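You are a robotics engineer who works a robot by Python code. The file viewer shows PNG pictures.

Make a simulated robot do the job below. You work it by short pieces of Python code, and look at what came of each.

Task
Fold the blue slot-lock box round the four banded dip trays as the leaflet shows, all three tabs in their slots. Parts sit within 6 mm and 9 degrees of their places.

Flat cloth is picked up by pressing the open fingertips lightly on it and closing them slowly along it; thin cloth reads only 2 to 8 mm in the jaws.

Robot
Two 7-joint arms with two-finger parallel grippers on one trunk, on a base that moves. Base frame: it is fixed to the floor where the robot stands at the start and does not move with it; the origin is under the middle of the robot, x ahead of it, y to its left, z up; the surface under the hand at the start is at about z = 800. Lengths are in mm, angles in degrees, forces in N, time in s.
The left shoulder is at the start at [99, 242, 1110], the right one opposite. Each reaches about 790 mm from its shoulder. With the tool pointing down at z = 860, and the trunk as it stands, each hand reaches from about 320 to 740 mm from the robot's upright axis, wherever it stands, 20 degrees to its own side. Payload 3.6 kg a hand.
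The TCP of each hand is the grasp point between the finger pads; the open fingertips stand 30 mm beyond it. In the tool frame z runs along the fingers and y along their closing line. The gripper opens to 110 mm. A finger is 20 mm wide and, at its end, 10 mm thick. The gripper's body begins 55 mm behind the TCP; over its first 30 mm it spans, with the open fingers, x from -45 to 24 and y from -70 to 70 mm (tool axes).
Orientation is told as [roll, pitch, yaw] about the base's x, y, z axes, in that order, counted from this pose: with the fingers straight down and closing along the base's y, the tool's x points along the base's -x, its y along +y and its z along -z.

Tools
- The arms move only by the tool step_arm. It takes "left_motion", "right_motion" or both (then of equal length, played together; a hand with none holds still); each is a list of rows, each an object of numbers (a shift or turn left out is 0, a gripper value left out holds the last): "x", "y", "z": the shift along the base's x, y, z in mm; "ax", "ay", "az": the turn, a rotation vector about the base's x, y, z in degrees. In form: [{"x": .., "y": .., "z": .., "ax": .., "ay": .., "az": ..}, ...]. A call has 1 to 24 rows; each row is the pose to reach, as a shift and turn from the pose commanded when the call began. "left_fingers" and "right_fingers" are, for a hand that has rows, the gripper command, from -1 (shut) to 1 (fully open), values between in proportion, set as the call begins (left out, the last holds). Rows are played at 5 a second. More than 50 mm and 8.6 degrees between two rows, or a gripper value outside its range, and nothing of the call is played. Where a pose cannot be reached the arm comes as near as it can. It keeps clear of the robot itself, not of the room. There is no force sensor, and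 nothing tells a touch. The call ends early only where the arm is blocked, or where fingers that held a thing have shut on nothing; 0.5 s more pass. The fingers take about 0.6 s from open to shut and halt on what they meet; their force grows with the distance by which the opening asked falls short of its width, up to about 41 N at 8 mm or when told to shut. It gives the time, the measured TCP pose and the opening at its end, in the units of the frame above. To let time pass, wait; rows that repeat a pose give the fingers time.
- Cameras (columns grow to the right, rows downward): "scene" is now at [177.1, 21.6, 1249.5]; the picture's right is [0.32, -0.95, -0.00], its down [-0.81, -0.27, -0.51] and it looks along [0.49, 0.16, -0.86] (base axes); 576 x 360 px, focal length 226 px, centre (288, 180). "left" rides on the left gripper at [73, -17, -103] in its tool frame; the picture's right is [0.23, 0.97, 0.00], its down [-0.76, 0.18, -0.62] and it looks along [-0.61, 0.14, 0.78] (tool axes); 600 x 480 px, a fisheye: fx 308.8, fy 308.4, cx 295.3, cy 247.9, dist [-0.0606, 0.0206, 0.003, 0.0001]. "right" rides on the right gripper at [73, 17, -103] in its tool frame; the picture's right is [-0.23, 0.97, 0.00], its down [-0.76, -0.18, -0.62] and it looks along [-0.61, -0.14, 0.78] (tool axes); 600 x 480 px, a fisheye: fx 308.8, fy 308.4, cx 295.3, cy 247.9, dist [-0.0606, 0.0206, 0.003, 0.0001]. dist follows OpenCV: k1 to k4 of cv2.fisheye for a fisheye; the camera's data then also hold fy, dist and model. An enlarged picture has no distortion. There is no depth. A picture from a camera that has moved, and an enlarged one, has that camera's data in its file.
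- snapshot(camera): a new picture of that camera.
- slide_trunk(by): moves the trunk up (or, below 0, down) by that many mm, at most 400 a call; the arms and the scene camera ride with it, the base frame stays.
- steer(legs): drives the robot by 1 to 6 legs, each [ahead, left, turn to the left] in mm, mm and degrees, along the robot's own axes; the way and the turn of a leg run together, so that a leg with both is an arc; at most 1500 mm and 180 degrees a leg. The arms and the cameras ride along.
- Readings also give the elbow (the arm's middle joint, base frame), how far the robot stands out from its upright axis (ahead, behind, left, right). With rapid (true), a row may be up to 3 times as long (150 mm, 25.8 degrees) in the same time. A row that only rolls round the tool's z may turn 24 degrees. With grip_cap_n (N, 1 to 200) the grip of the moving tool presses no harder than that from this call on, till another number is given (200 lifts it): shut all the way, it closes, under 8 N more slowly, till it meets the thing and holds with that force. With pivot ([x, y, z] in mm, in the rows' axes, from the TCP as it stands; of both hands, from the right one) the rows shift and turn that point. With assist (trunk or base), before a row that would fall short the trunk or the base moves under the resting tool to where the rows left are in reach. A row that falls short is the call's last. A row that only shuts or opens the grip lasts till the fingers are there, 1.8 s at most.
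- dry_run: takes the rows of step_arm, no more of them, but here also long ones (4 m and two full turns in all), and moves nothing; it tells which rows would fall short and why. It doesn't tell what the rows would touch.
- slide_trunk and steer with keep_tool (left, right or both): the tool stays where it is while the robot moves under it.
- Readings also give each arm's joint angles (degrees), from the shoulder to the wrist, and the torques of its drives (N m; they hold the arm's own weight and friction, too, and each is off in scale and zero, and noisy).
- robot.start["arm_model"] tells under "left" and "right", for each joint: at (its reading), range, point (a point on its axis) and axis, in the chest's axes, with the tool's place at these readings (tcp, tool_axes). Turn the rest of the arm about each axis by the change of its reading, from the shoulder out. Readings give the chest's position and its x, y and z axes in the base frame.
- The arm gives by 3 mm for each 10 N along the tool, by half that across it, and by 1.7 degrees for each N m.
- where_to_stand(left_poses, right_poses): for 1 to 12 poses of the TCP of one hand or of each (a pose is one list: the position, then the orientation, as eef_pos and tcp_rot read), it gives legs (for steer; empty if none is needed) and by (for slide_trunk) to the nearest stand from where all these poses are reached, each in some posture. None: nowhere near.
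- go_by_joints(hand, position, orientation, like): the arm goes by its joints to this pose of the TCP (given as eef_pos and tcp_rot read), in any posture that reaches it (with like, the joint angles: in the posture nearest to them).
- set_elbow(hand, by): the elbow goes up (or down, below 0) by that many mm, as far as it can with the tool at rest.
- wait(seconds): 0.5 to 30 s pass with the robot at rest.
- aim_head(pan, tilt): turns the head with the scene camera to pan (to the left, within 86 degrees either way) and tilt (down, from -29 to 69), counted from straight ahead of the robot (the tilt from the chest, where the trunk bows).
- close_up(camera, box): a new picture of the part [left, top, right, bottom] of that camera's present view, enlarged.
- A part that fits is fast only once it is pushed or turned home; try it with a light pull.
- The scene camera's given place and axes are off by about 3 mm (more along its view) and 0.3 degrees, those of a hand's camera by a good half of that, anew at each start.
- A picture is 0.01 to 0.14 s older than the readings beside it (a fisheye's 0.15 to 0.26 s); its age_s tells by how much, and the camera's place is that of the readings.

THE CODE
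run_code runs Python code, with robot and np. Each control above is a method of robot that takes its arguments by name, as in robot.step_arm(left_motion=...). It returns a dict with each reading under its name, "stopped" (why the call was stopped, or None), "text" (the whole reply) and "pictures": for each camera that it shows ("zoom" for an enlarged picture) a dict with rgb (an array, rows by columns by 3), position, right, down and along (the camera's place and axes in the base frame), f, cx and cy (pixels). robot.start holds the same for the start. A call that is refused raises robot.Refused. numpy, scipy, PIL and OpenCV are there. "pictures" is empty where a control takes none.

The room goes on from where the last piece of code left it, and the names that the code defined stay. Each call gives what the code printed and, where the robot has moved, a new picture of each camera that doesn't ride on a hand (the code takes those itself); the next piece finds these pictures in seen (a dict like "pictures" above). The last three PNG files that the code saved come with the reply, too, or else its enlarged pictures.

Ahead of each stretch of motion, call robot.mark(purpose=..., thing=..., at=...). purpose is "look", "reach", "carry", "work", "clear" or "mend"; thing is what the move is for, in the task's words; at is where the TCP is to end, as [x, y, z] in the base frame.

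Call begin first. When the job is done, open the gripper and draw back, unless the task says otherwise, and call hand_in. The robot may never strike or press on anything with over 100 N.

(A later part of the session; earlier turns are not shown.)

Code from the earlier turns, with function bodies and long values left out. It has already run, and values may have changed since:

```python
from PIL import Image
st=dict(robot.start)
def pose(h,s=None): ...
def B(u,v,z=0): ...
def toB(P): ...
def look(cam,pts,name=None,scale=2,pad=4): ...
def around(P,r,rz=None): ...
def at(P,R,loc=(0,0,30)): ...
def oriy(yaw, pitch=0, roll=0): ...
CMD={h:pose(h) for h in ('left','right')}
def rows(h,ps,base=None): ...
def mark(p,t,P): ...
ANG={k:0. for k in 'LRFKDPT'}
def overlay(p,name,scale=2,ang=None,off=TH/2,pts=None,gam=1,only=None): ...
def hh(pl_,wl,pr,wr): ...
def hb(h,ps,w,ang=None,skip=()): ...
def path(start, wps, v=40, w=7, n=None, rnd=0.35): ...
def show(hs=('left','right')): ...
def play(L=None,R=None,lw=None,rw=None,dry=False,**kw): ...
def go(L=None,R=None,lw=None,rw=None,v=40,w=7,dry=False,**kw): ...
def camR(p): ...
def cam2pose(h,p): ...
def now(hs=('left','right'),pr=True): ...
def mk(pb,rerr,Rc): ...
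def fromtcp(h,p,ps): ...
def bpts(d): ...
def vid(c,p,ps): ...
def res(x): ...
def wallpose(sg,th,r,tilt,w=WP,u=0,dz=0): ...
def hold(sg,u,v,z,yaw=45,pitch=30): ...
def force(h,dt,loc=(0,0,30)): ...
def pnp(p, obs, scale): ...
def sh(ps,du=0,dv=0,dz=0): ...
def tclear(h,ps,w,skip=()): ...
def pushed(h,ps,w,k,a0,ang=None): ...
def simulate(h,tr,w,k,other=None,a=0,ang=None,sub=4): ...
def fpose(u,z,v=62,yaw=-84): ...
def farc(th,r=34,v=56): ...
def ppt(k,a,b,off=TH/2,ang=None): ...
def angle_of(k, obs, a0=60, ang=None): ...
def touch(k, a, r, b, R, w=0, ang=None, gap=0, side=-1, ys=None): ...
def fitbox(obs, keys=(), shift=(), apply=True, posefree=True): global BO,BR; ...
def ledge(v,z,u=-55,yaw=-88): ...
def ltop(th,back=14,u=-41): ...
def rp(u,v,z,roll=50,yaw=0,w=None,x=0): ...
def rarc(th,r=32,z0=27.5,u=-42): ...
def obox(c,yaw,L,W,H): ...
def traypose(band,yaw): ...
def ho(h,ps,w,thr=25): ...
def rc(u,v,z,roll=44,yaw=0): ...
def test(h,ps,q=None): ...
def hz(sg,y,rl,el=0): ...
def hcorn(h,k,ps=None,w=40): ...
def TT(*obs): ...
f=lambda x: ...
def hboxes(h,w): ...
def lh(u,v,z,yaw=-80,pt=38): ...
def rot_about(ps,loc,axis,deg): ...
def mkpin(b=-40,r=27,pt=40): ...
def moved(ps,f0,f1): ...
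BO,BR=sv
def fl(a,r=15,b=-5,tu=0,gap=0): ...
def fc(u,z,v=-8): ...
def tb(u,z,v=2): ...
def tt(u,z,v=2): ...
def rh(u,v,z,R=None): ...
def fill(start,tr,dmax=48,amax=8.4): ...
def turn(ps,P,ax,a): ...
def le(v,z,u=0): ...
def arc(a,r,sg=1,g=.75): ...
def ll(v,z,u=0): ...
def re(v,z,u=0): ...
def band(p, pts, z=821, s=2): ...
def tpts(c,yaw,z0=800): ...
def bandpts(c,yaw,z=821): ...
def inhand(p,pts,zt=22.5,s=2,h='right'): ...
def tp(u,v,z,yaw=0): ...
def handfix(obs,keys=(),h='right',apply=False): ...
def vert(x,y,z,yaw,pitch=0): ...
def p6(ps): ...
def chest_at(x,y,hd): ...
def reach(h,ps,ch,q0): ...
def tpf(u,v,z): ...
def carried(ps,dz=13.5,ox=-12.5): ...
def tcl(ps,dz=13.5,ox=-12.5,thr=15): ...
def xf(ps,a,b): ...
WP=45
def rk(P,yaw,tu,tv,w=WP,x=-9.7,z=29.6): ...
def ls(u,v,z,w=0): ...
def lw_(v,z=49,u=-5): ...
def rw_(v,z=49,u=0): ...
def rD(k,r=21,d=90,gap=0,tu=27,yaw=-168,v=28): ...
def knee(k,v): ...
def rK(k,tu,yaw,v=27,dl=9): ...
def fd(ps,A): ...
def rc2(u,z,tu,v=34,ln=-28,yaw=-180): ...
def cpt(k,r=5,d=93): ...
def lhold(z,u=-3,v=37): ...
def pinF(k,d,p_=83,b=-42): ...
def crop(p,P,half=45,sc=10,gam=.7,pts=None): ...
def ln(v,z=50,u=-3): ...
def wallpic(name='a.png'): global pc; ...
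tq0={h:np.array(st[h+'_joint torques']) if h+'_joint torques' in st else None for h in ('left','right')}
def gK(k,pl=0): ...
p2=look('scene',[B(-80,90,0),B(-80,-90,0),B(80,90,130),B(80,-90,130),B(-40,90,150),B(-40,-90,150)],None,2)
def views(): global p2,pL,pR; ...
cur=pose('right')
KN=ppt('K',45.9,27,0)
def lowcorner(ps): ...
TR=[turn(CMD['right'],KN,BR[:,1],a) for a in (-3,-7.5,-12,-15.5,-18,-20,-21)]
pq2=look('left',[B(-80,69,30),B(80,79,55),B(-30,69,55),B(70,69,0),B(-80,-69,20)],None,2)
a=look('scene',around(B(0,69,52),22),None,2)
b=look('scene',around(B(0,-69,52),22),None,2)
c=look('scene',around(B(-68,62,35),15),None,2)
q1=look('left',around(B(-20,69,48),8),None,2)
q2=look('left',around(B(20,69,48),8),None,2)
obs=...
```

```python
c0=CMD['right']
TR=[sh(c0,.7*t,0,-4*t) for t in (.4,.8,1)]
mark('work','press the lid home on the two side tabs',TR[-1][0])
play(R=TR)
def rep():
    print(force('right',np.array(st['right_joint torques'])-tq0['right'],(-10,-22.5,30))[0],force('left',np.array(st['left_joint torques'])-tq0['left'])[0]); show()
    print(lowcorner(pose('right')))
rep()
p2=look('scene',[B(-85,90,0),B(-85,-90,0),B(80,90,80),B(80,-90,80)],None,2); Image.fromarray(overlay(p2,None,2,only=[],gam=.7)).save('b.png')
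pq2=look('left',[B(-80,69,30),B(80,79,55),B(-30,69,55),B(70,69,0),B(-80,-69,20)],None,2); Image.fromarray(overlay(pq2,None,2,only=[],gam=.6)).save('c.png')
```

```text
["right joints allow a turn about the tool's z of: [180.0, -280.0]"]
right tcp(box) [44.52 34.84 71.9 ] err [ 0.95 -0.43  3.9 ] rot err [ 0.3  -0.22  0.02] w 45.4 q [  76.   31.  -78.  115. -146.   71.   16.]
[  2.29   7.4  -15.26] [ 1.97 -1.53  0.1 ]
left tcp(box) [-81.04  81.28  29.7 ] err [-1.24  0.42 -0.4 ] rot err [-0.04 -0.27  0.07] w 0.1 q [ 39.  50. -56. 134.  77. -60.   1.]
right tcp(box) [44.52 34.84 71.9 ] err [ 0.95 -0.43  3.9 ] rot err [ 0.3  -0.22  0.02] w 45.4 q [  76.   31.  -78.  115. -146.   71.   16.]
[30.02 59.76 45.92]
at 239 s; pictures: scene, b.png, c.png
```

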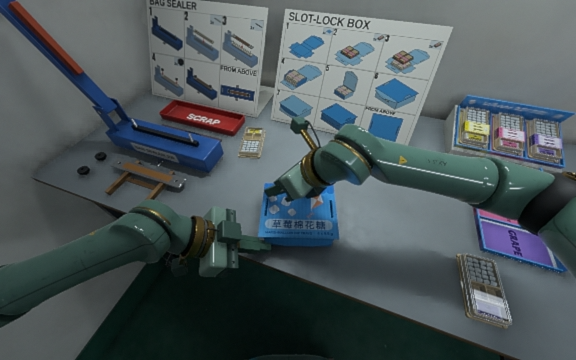

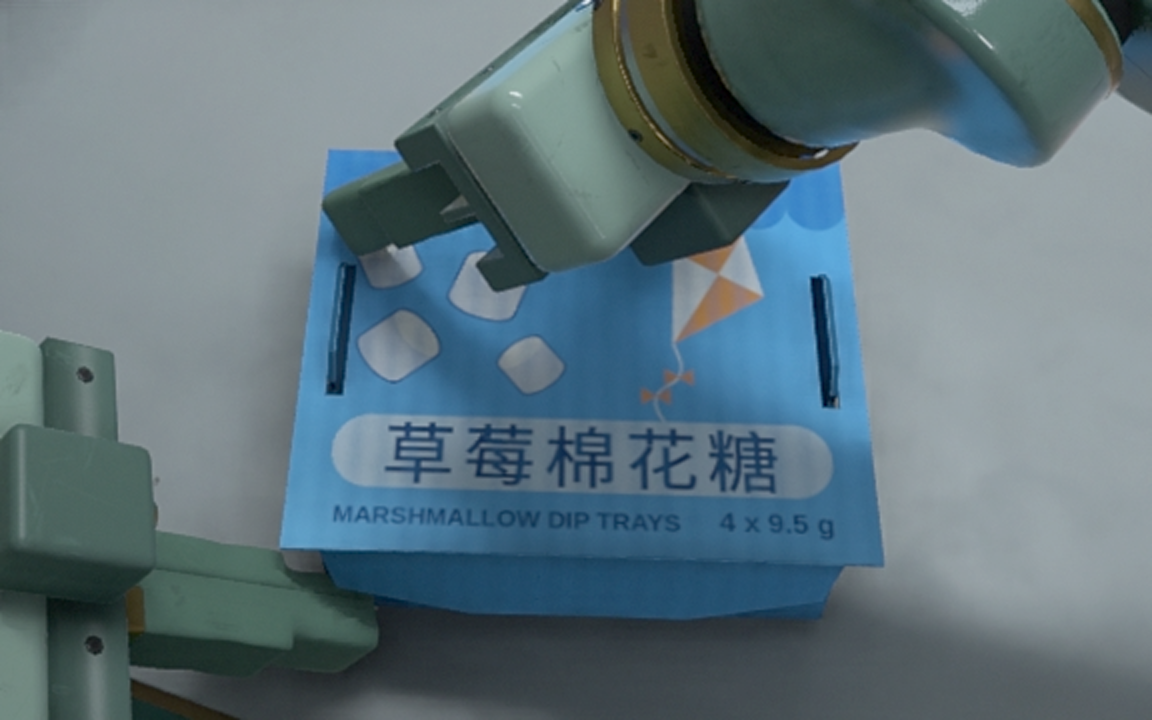

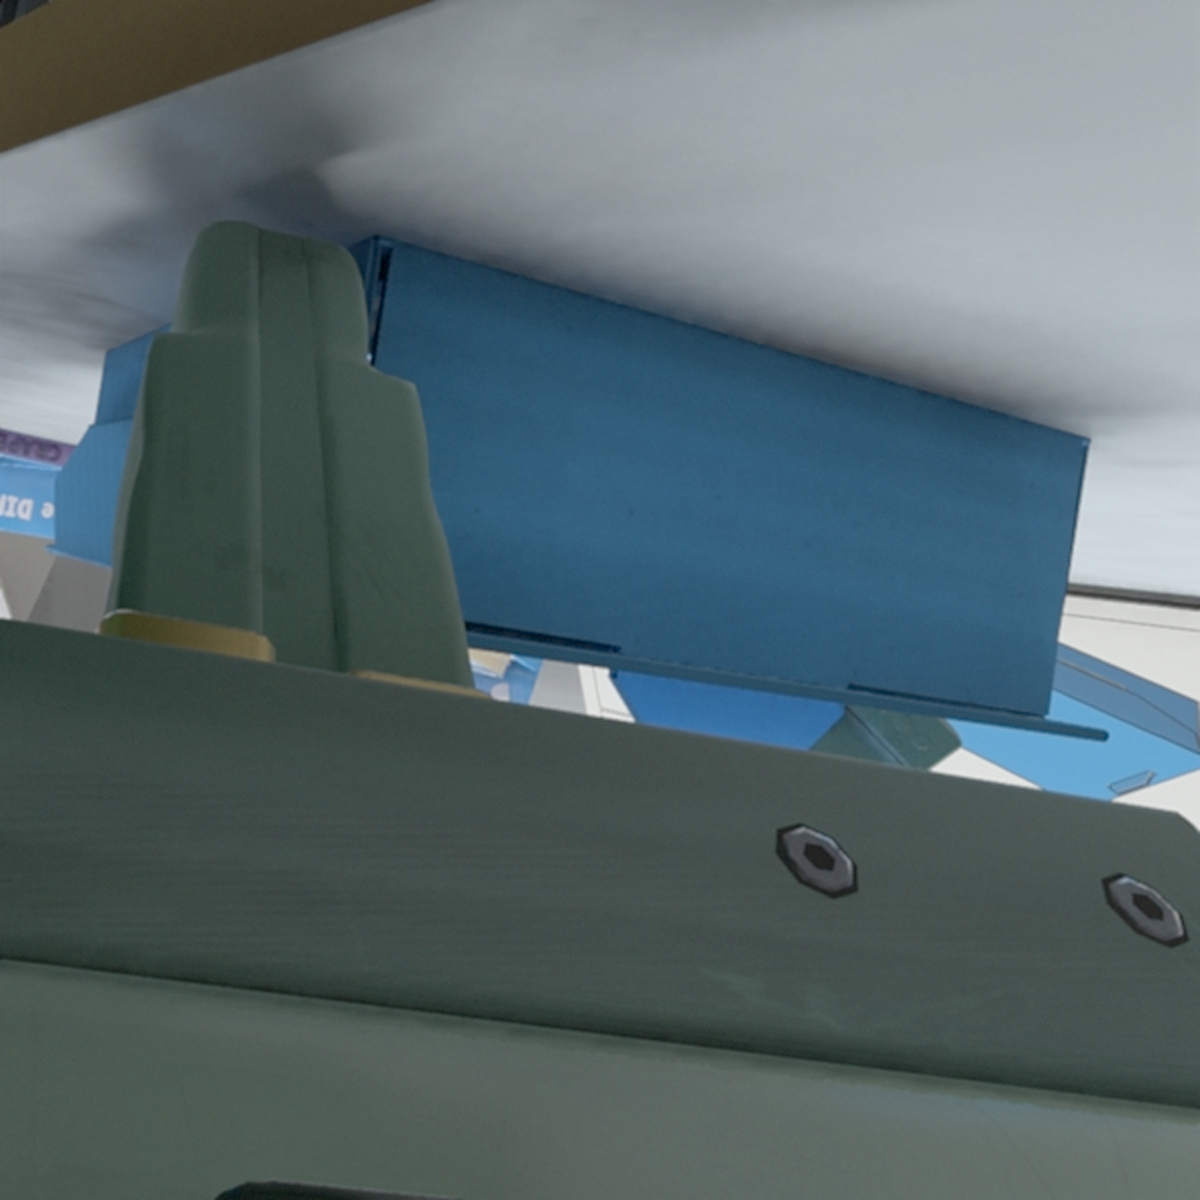

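```python
obs=[(p2,2,'F',(0,69.15,-.75),(821,617)),(p2,2,'D',(131.1,79.1,-.75),(280,547)),(p2,2,'D',(131.1,-79.1,-.75),(884,566)),(p2,2,'D',(0,79.1,-.75),(329,149)),(p2,2,'D',(0,-79.1,-.75),(840,163)),(p2,2,'P',(25.5,28,-.75),(471,611)),(p2,2,'P',(25.5,-28,-.75),(683,618))]
fitbox(obs,('K','D','P'),()); yb=np.degrees(np.arctan2(BR[1,0],BR[0,0]))
print(robot.start['arm_model']['left']['range'])
def lp(u,v=16,z=26,yaw=-60,pitch=50): return at(B(u,v,z),oriy(yaw,pitch),(-9.7,9.3,29.6))
for yaw in (-68,-60,-52):
    q=lp(-66,yaw=yaw); print(yaw,toB(q[0]),hb('left',q,0,{'P':99}),hb('left',q,0,{'P':99},skip=('f+','f-')),tclear('left',q,0),hh(q,0,pose('right'),WP)); test('left',[lp(-80,yaw=yaw),q])
print(toB(ppt('P',21,16,-.75)),toB(ppt('T',8.5,0,0)),toB(ppt('F',19,0,-.75)))
```

```text
shift [-0.09  0.33  0.  ] yaw 22.07 {'K': 91.2, 'D': 89.0, 'P': 79.2} cam [] res mm [0.41 0.24 0.2  0.14 0.19 0.91 0.6 ]
[[-66.0, 170.0], [-23.0, 147.0], [-147.0, 147.0], [2.0, 144.0], [-164.0, 164.0], [-164.0, 164.0], [-172.0, 172.0]]
-68 [-85.45  39.32  37.6 ] {'base': (11.9, 'f+'), 'F': (2.9, 'f+'), 'D': (1.7, 'F+'), 'P': (-0.0, 'f+'), 'T': (2.2, 'f+')} {'F': (5.9, 'F+'), 'D': (1.7, 'F+'), 'P': (0.5, 'F+')} 10.7 ((59.3, 'box'), 'body')
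left [ 33.  39. -57. 140.  58. -72.  25.] 0.0 0.0 [-255.  432.   76.]
left [ 35.  39. -56. 138.  60. -71.  24.] 0.0 0.0 [-247.  431.   79.]
-60 [-88.51  36.39  37.6 ] {'base': (12.8, 'f+'), 'F': (2.9, 'f+'), 'D': (4.3, 'F+'), 'P': (0.1, 'f+'), 'T': (2.6, 'f+')} {'F': (8.2, 'F+'), 'D': (4.3, 'F+'), 'P': (2.7, 'F+')} 10.7 ((63.2, 'box'), 'body')
left [ 28.  36. -56. 142.  48. -78.  34.] 2.0 2.0 [-272.  415.   58.]
left [ 30.  35. -55. 140.  50. -78.  34.] 0.0 0.0 [-263.  414.   60.]
-52 [-91.13  33.06  37.6 ] {'base': (13.9, 'f+'), 'F': (3.0, 'f+'), 'D': (6.6, 'F+'), 'P': (0.1, 'f+'), 'T': (2.9, 'f+')} {'F': (10.5, 'F+'), 'D': (6.6, 'F+'), 'P': (4.7, 'F+')} 10.7 ((66.8, 'box'), 'body')
left [ 25.  31. -57. 142.  40. -83.  42.] 9.6 9.6 [-285.  393.   41.]
left [ 28.  32. -57. 142.  41. -84.  44.] 0.4 7.3 [-273.  398.   47.]
[-73.24  16.    25.63] [-64.97  -0.    19.51] [-63.43   0.    19.76]
at 239 s; pictures: none, as the robot has not moved
```

```python
YW=-64
TL=path(CMD['left'],[lp(-79,54,18,yaw=-76),lp(-81,25,25,yaw=YW-2),lp(-77,16,26,yaw=YW)],v=14,w=4)
for a in TL: print(toB(a[0]).round(),hb('left',a,0),round(tclear('left',a,0)))
test('left',TL[1::2])
r_=robot.dry_run(left_motion=rows('left',TL)); print(r_['text'])
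if 'every row is in reach' in r_['text'] and min(min(v[0] for v in hb('left',a,0).values()) for a in TL[1:])>2:
    mark('reach','front flap of the lid',TL[-1][0])
    play(L=TL); rep()
    tq1=np.array(st['left_joint torques'])
    p2=look('scene',[B(-85,90,0),B(-85,-90,0),B(80,90,80),B(80,-90,80)],None,2); Image.fromarray(overlay(p2,None,2,gam=.7)).save('a.png')
    pq2=look('left',[B(-80,69,0),B(-30,69,55),B(-80,-69,50),B(-80,-69,0)],None,2); Image.fromarray(overlay(pq2,None,2,only=[],gam=.6)).save('b.png')
    q1=look('left',around(B(-68,20,24),8),None,2); Image.fromarray(overlay(q1,None,2,only=[],gam=.55)).save('c.png')
```

```text
[-85.  80.  30.] {'base': (8.6, 'f+'), 'L': (7.1, 'F+'), 'F': (6.1, 'f+'), 'D': (5.8, 'F+'), 'P': (2.7, 'f+')} 3
[-95.  77.  30.] {'D': (13.1, 'F+'), 'P': (8.3, 'F+')} 3
[-97.  68.  32.] {'D': (14.7, 'F+'), 'P': (7.7, 'f+')} 5
[-99.  58.  34.] {'P': (6.6, 'f+')} 7
[-101.   48.   36.] {'P': (7.1, 'f+'), 'T': (9.1, 'f+')} 10
[-99.  41.  37.] {'D': (14.0, 'F+'), 'P': (5.1, 'f+'), 'T': (5.6, 'f+')} 10
[-98.  38.  38.] {'F': (13.7, 'f+'), 'D': (12.8, 'F+'), 'P': (3.7, 'f+'), 'T': (4.4, 'f+')} 11
left [ 36.  49. -56. 137.  71. -61.   7.] 0.0 0.0 [-260.  475.  115.]
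left [ 33.  44. -56. 140.  60. -67.  20.] 0.0 0.0 [-262.  453.   91.]
left [ 31.  39. -56. 141.  54. -74.  29.] 0.0 0.0 [-262.  429.   71.]
every row is in reach
["left joints allow a turn about the tool's z of: [300.0, -170.0]"]
left tcp(box) [-97.45  39.07  36.5 ] err [ 0.58  1.16 -1.1 ] rot err [ 0.03 -0.06  0.1 ] w 0.1 q [ 32.  38. -57. 141.  53. -75.  30.]
[  4.02   7.21 -13.96] [ 0.96 -2.3  -1.64]
left tcp(box) [-97.45  39.07  36.5 ] err [ 0.58  1.16 -1.1 ] rot err [ 0.03 -0.06  0.1 ] w 0.1 q [ 32.  38. -57. 141.  53. -75.  30.]
right tcp(box) [44.29 34.68 71.8 ] err [ 0.67 -0.31  3.8 ] rot err [ 0.48 -0.18  0.14] w 45.5 q [  76.   31.  -78.  115. -146.   70.   16.]
[29.69 59.63 45.91]
at 240 s; pictures: scene, a.png, b.png, c.png
```

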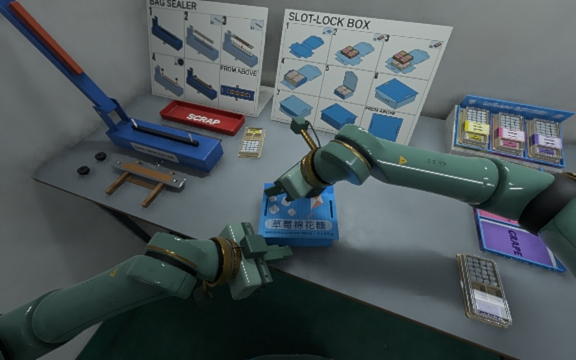

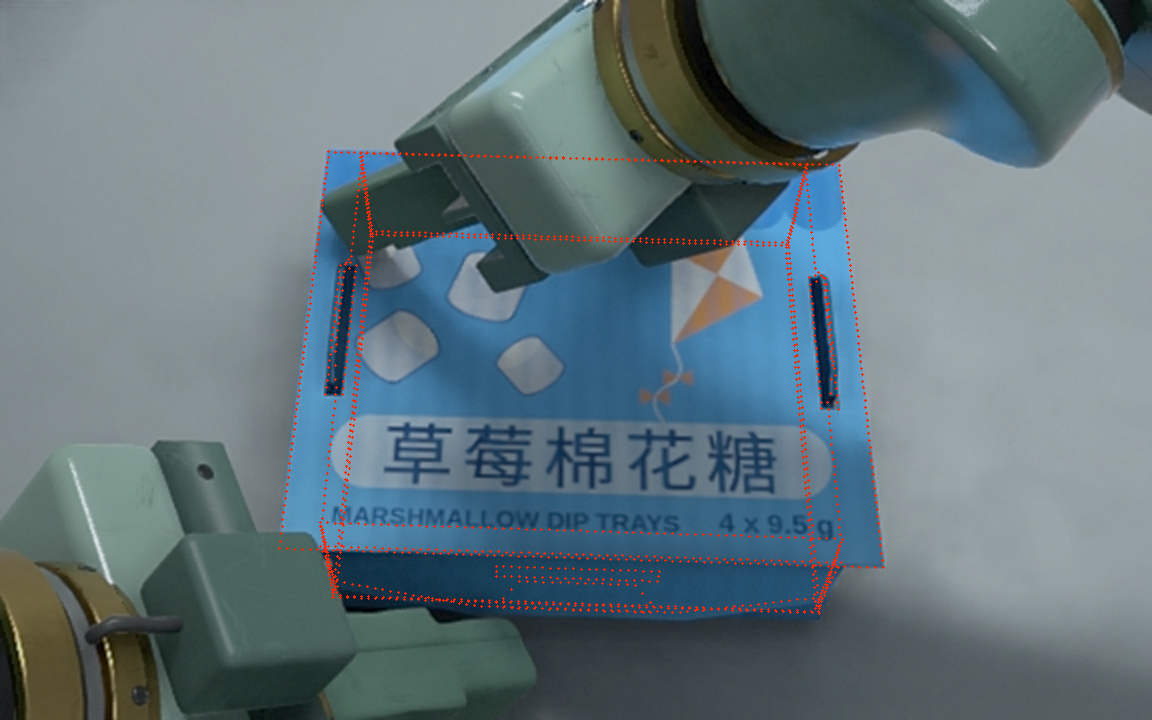

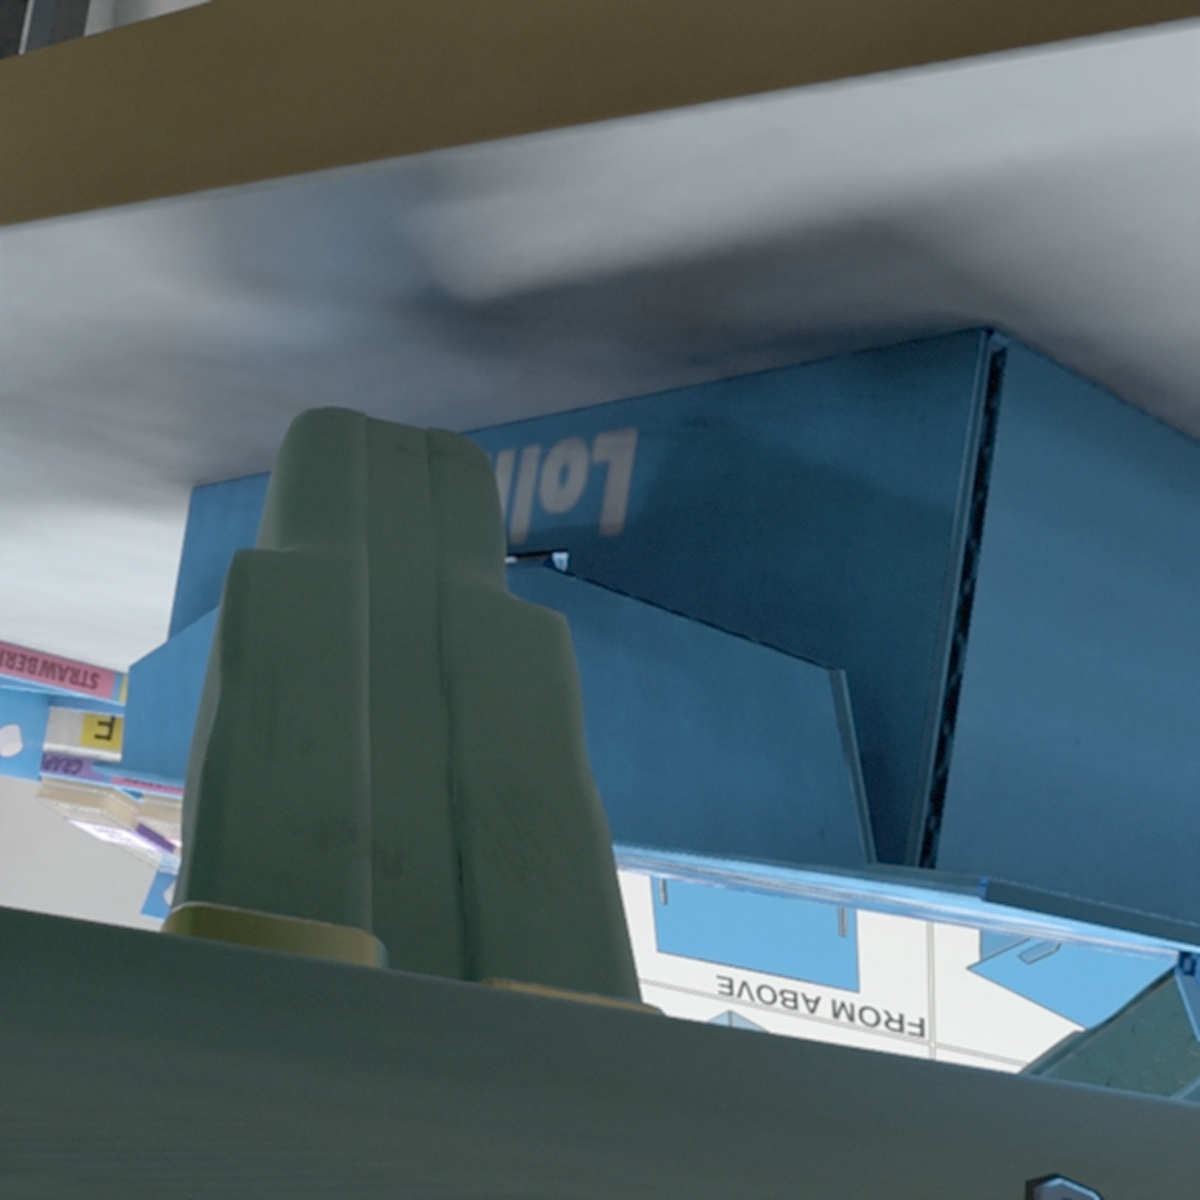

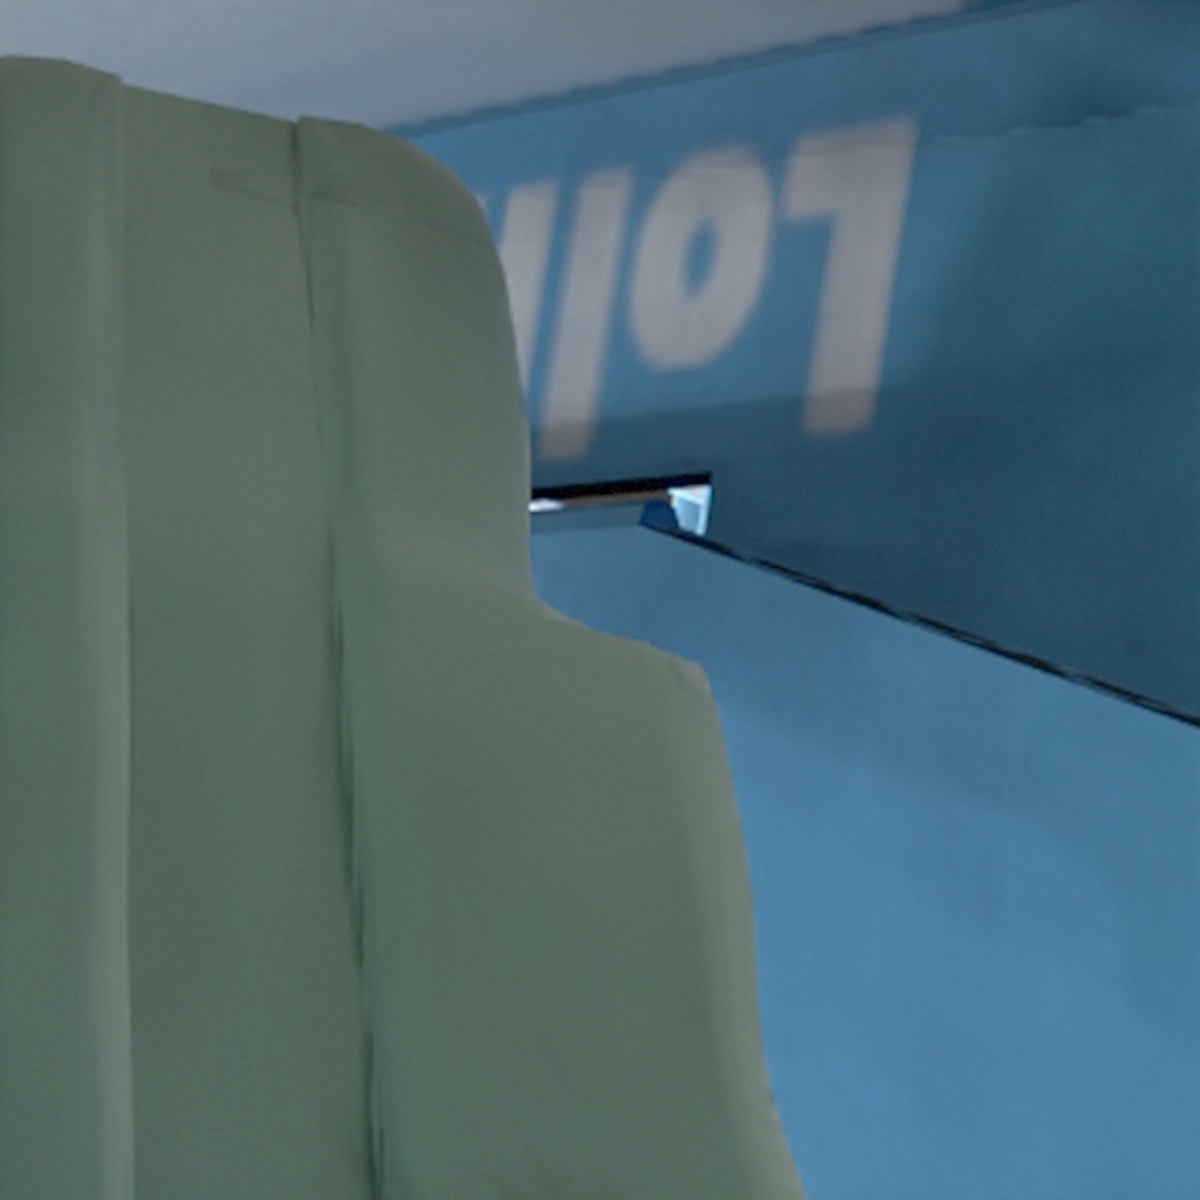

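```python
pA=pq2
TL=[lp(u,16,z,yaw=YW) for u,z in ((-74.5,27),(-71.5,27.5),(-68.5,27.5),(-66,27.5),(-65,27.5))]
mark('work','push the front tab into its slot',TL[-1][0])
play(L=TL); rep(); print(force('left',np.array(st['left_joint torques'])-tq1,(-9.7,9.3,29.6))[0])
def fv():
    global p2,pq2,q1
    p2=look('scene',[B(-85,90,0),B(-85,-90,0),B(80,90,80),B(80,-90,80)],None,2); Image.fromarray(overlay(p2,None,2,only=[],gam=.7)).save('a.png')
    pq2=look('left',[B(-80,69,0),B(-30,69,55),B(-80,-69,50),B(-80,-69,0)],None,2); Image.fromarray(overlay(pq2,None,2,only=[],gam=.6)).save('b.png')
fv()
```

```text
["left joints allow a turn about the tool's z of: [300.0, -170.0]"]
left tcp(box) [-87.8   38.39  38.8 ] err [-1.77  0.48 -0.3 ] rot err [ 0.03  0.16 -0.13] w 0.1 q [ 34.  38. -56. 139.  55. -74.  30.]
[  3.28   5.83 -13.23] [4.57 0.39 0.31]
left tcp(box) [-87.8   38.39  38.8 ] err [-1.77  0.48 -0.3 ] rot err [ 0.03  0.16 -0.13] w 0.1 q [ 34.  38. -56. 139.  55. -74.  30.]
right tcp(box) [44.59 34.88 71.8 ] err [ 0.97 -0.11  3.8 ] rot err [ 0.55 -0.25  0.14] w 45.5 q [  76.   31.  -78.  115. -146.   70.   16.]
[30.02 59.87 45.92]
[3.46 3.07 2.13]
at 242 s; pictures: scene, a.png, b.png
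```

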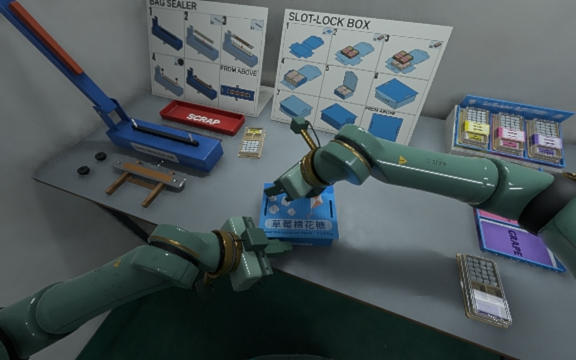

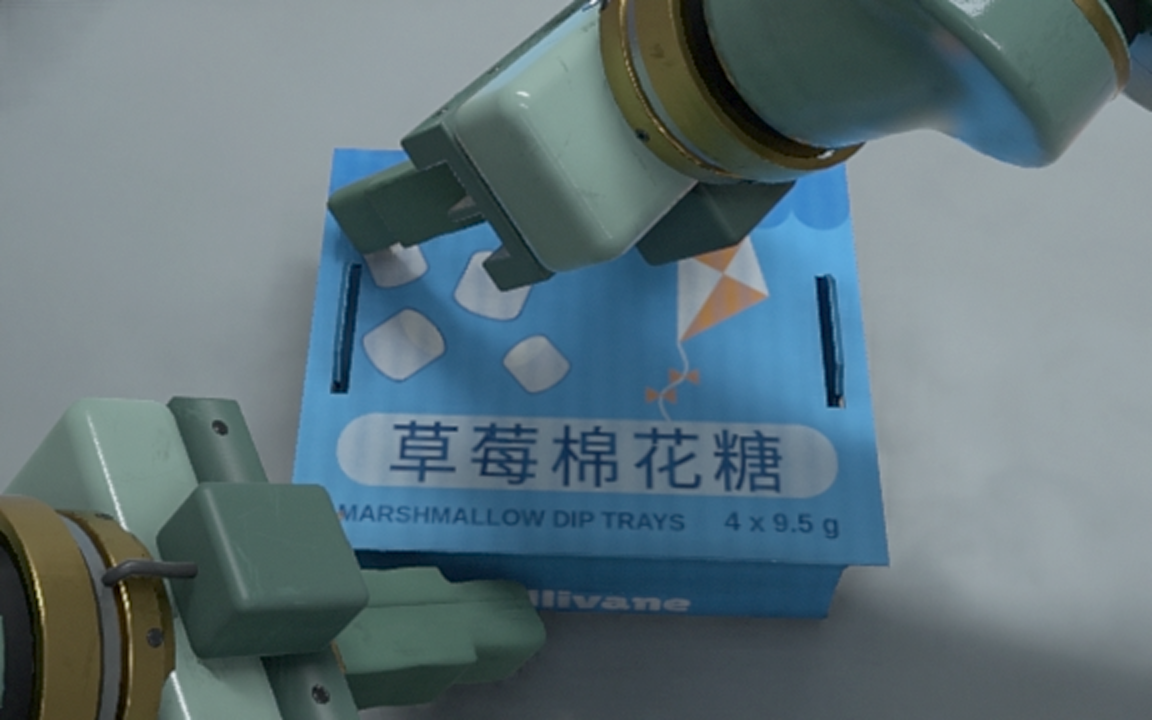

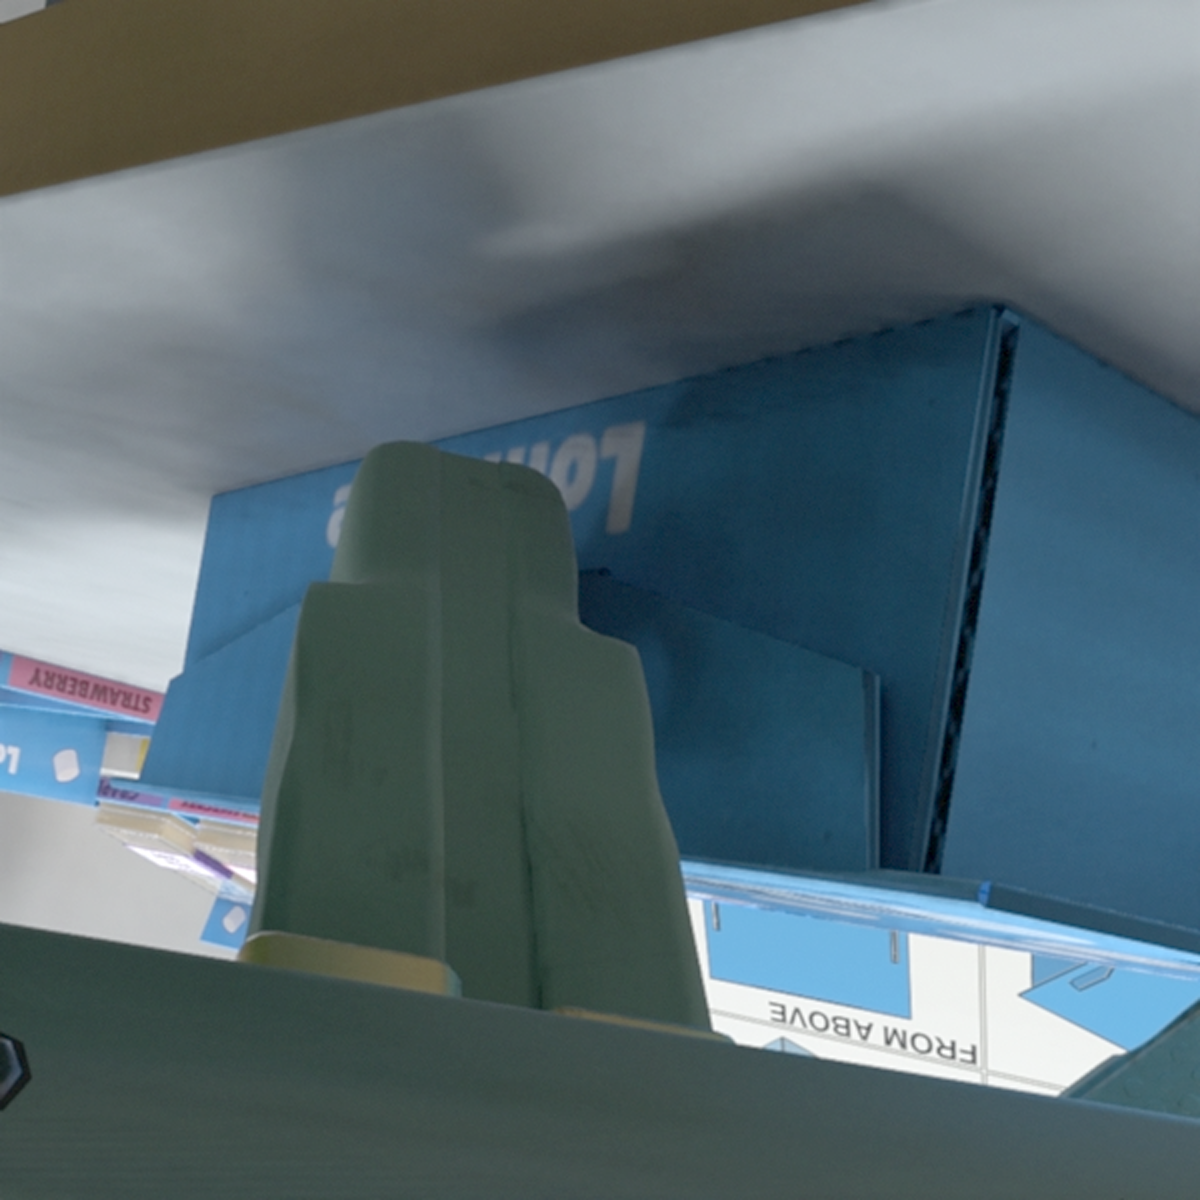

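```python
def fitP(p,c):
    o=[(p,2,'P',(16,65,-.75),c[0]),(p,2,'F',(0,-69.15,0),c[1]),(p,2,'F',(0,69.15,-.75),c[2]),(p,2,'D',(131.1,79.1,0),c[3]),(p,2,'P',(16,-65,-.75),c[4]),(p,2,'F',(43.5,-69.15,.75),c[5])]
    return fitbox(o,('P','F','D','K'),('left',),apply=False)
print(pA['cam'])
fitP(pA,[(833,671),(989,335),(192,489),(985,888),(130,664),(919,862)])
fitP(pq2,[(865,672),(1000,314),(213,495),(985,892),(171,680),(923,866)])
q1=look('left',around(B(-67,66,38),10),None,2); Image.fromarray(overlay(q1,None,2,only=[],gam=.55)).save('c.png')
```

```text
left
shift [ 1.52 -3.51  0.  ] yaw 22.22 {'P': 79.1, 'F': 91.3, 'D': 90.7, 'K': 89.6} cam [[-0.    0.   -1.09]] res mm [0.11 0.12 0.12 0.02 0.1  0.11]
shift [ 2.11 -2.1   0.  ] yaw 21.94 {'P': 93.6, 'F': 91.3, 'D': 90.5, 'K': 89.7} cam [[-0.    0.   -0.02]] res mm [0.01 0.06 0.18 0.08 0.07 0.14]
at 242 s; pictures: c.png
```

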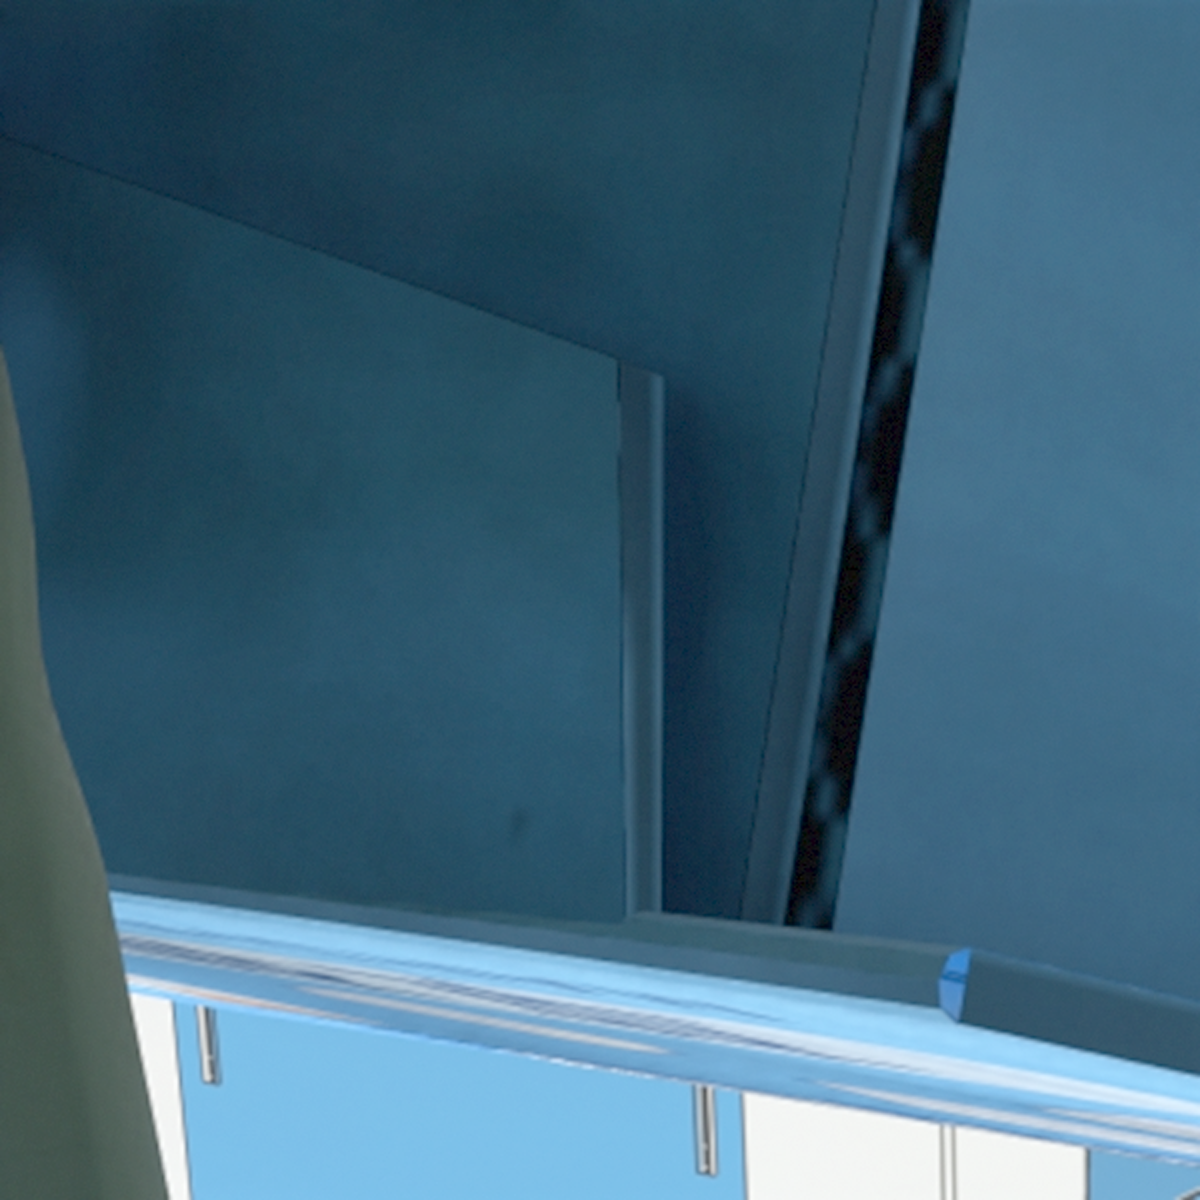

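```python
TL=[lp(u,16,27.5,yaw=YW) for u in (-63,-61,-60)]
mark('work','press the front tab home',TL[-1][0])
play(L=TL); rep(); print(force('left',np.array(st['left_joint torques'])-tq1,(-9.7,9.3,29.6))[0])
fv()
q1=look('left',around(B(-67,66,38),10),None,2); Image.fromarray(overlay(q1,None,2,only=[],gam=.55)).save('c.png')
```

```text
["left joints allow a turn about the tool's z of: [300.0, -170.0]"]
left tcp(box) [-84.71  36.7   38.7 ] err [-3.67 -1.2  -0.4 ] rot err [-0.11  0.23 -0.28] w 0.1 q [ 34.  37. -56. 138.  56. -74.  29.]
[ -0.34   5.86 -12.86] [ 8.93 -2.17 -1.54]
left tcp(box) [-84.71  36.7   38.7 ] err [-3.67 -1.2  -0.4 ] rot err [-0.11  0.23 -0.28] w 0.1 q [ 34.  37. -56. 138.  56. -74.  29.]
right tcp(box) [45.41 36.38 73.3 ] err [1.79 1.39 5.3 ] rot err [ 0.54 -0.55  0.15] w 45.4 q [  76.   31.  -78.  115. -146.   70.   16.]
[30.98 61.36 47.34]
[7.98 0.59 0.49]
at 242 s; pictures: scene, a.png, b.png, c.png
```

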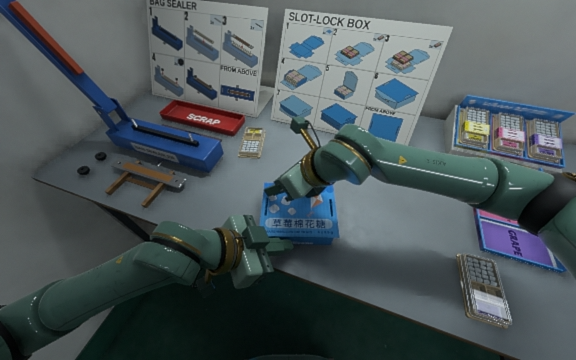

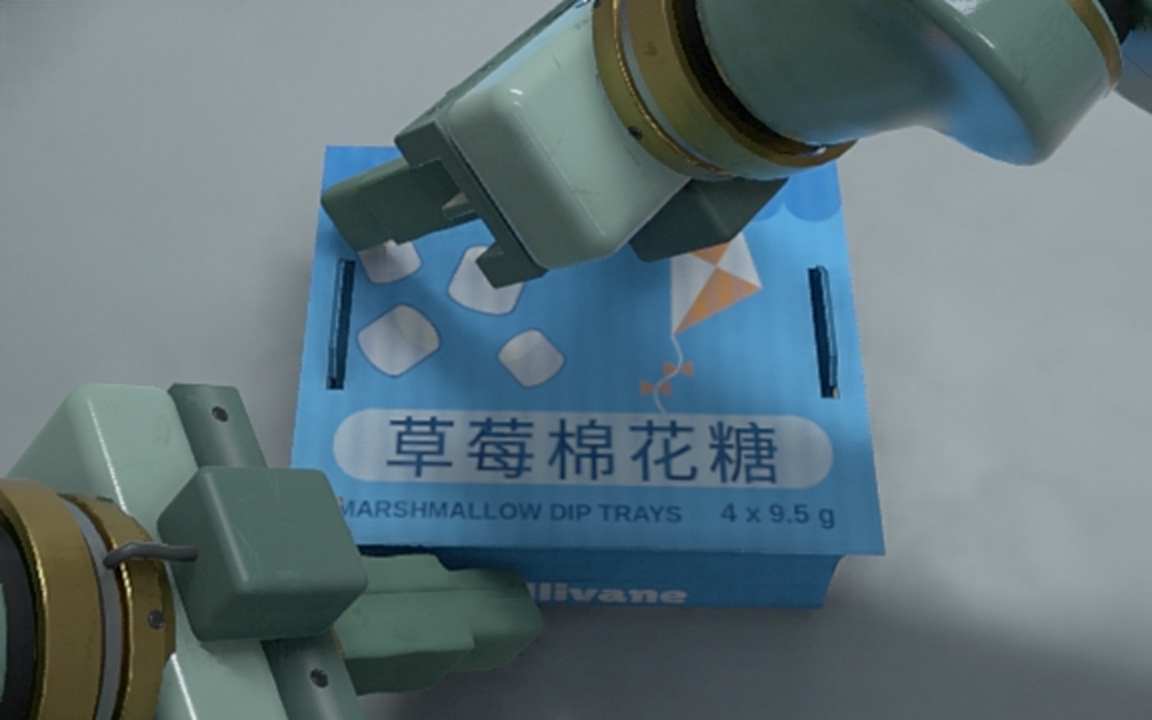

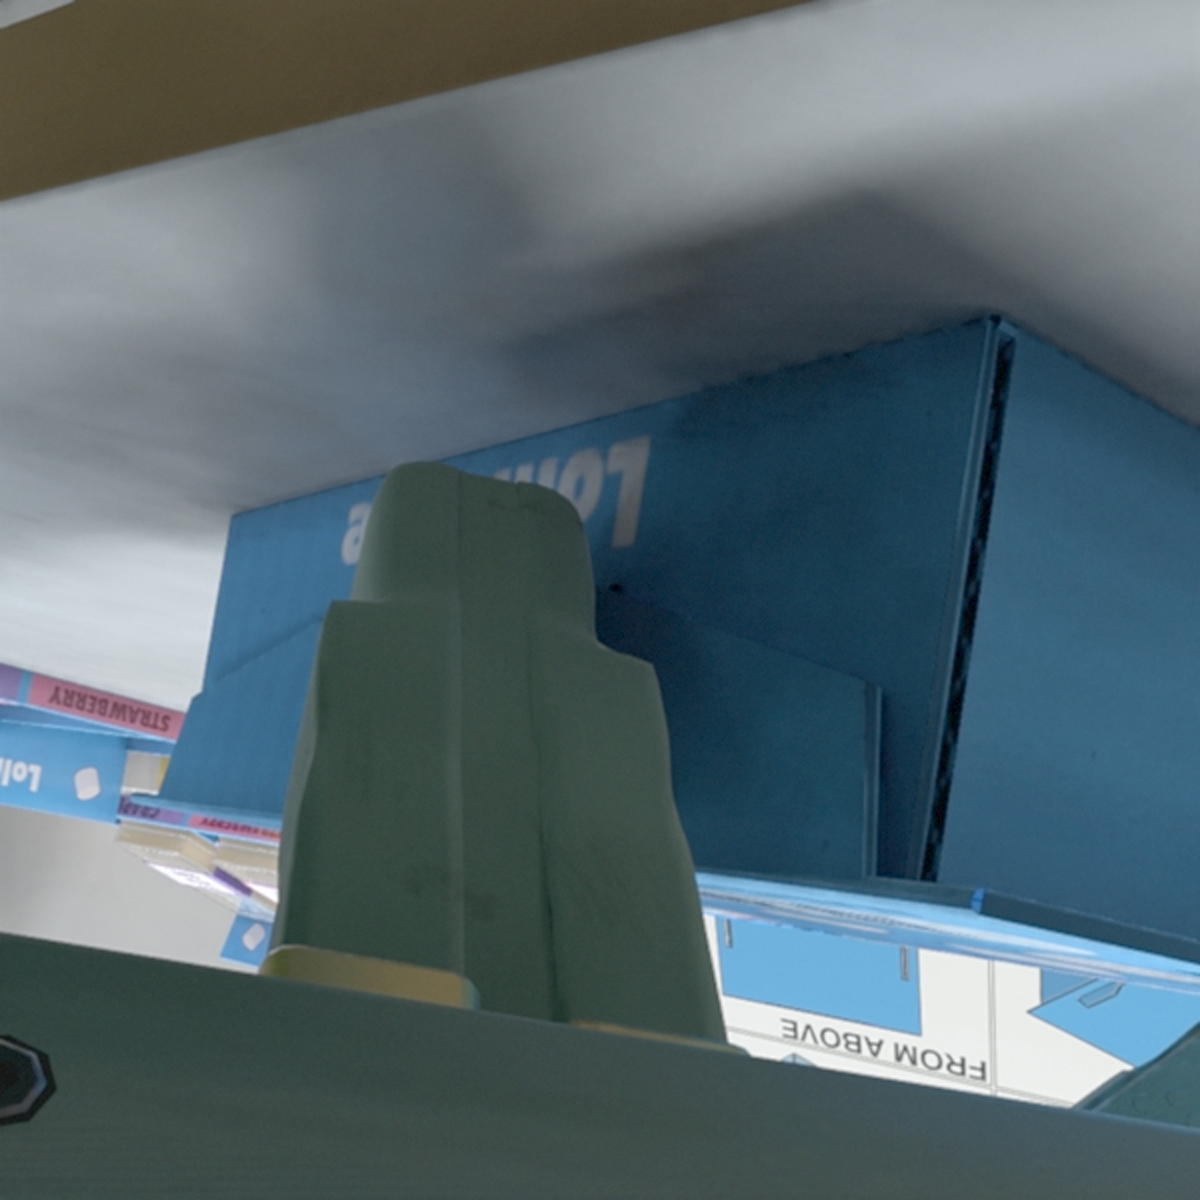

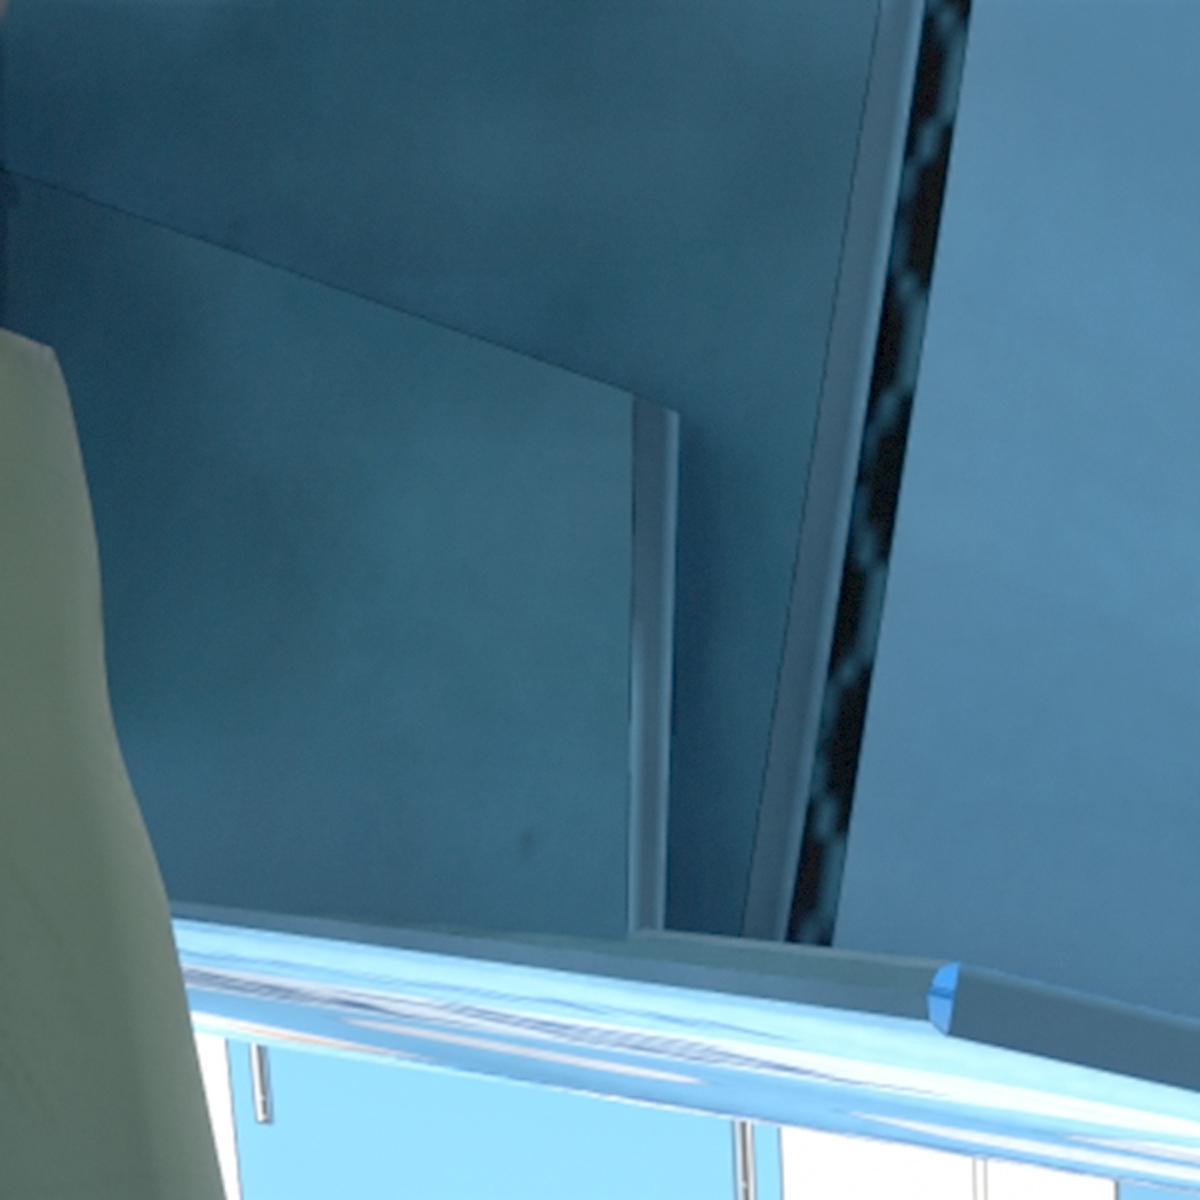

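```python
cR=CMD['right']
n=12
TL=path(CMD['left'],[lp(-79,18,28,yaw=YW),lp(-84,70,36,yaw=-74),lp(-84,115,50,yaw=-80)],v=25,w=5,n=n)
TR=[cR]*2+path(cR,[sh(cR,4,0,8),sh(cR,6,-8,35),turn(sh(cR,0,-45,75),sh(cR,0,-45,75)[0],BR[:,1],8)],v=25,w=5,n=n-2)
for a,b in zip(TL,TR):
    print('R',toB(b[0]).round(),hb('right',b,WP),ho('right',b,WP,15),'| L',toB(a[0]).round(),hb('left',a,0,{'P':95}),round(tclear('left',a,0)))
test('left',TL[1::2]); print(robot.dry_run(left_motion=rows('left',TL),right_motion=rows('right',TR))['text'])
```

```text
R [44. 35. 68.] {'L': (3.0, 'f-'), 'K': (-0.8, 'f+'), 'D': (-2.7, 'f-')} {'B': (13.8, 'f+'), 'C': (-0.3, 'f-')} | L [-87.  39.  39.] {'base': (13.6, 'f+'), 'F': (2.7, 'f+'), 'D': (2.1, 'F+'), 'P': (-0.9, 'f+'), 'T': (1.5, 'f+')} 12
R [44. 35. 68.] {'L': (3.0, 'f-'), 'K': (-0.8, 'f+'), 'D': (-2.7, 'f-')} {'B': (13.8, 'f+'), 'C': (-0.3, 'f-')} | L [-98.  41.  40.] {'F': (13.8, 'f+'), 'D': (11.9, 'F+'), 'P': (9.1, 'f+'), 'T': (11.7, 'f+')} 13
R [46. 35. 73.] {'L': (5.3, 'f-'), 'K': (2.3, 'f+'), 'D': (1.0, 'f-')} {'C': (3.3, 'f-')} | L [-100.   52.   41.] {'D': (13.9, 'F+'), 'P': (12.0, 'f+')} 14
R [48. 33. 83.] {'L': (12.9, 'f-'), 'K': (8.0, 'f+'), 'D': (8.0, 'f+')} {'C': (11.5, 'f+')} | L [-100.   63.   43.] {'D': (14.1, 'F+'), 'P': (12.9, 'f+')} 16
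R [49. 30. 93.] {} {} | L [-101.   75.   45.] {'D': (14.6, 'F+'), 'P': (13.7, 'f+')} 18
R [ 49.  26. 103.] {} {} | L [-101.   86.   46.] {'P': (14.6, 'f+')} 20
R [ 48.  19. 112.] {} {} | L [-101.   97.   49.] {} 22
R [ 47.  12. 119.] {} {} | L [-100.  109.   52.] {} 25
R [ 46.   5. 127.] {} {} | L [-99. 120.  55.] {} 28
R [ 45.  -3. 135.] {} {} | L [-99. 131.  58.] {} 31
R [ 44.  -8. 140.] {} {} | L [-98. 138.  60.] {} 34
R [ 44. -10. 143.] {} {} | L [-98. 142.  62.] {} 35
left [ 32.  39. -57. 141.  54. -74.  30.] 0.0 0.0 [-259.  429.   72.]
left [ 34.  45. -55. 142.  61. -68.  23.] 0.0 0.0 [-262.  458.   96.]
left [ 35.  52. -54. 142.  69. -62.  13.] 0.0 0.0 [-266.  484.  122.]
left [ 37.  58. -52. 141.  78. -58.   4.] 0.0 0.0 [-271.  504.  147.]
left [ 38.  63. -51. 140.  88. -55.  -6.] 0.0 0.0 [-279.  520.  171.]
left [ 38.  65. -50. 139.  93. -54. -12.] 0.0 0.0 [-283.  527.  183.]
every row is in reach
at 242 s; pictures: scene
```

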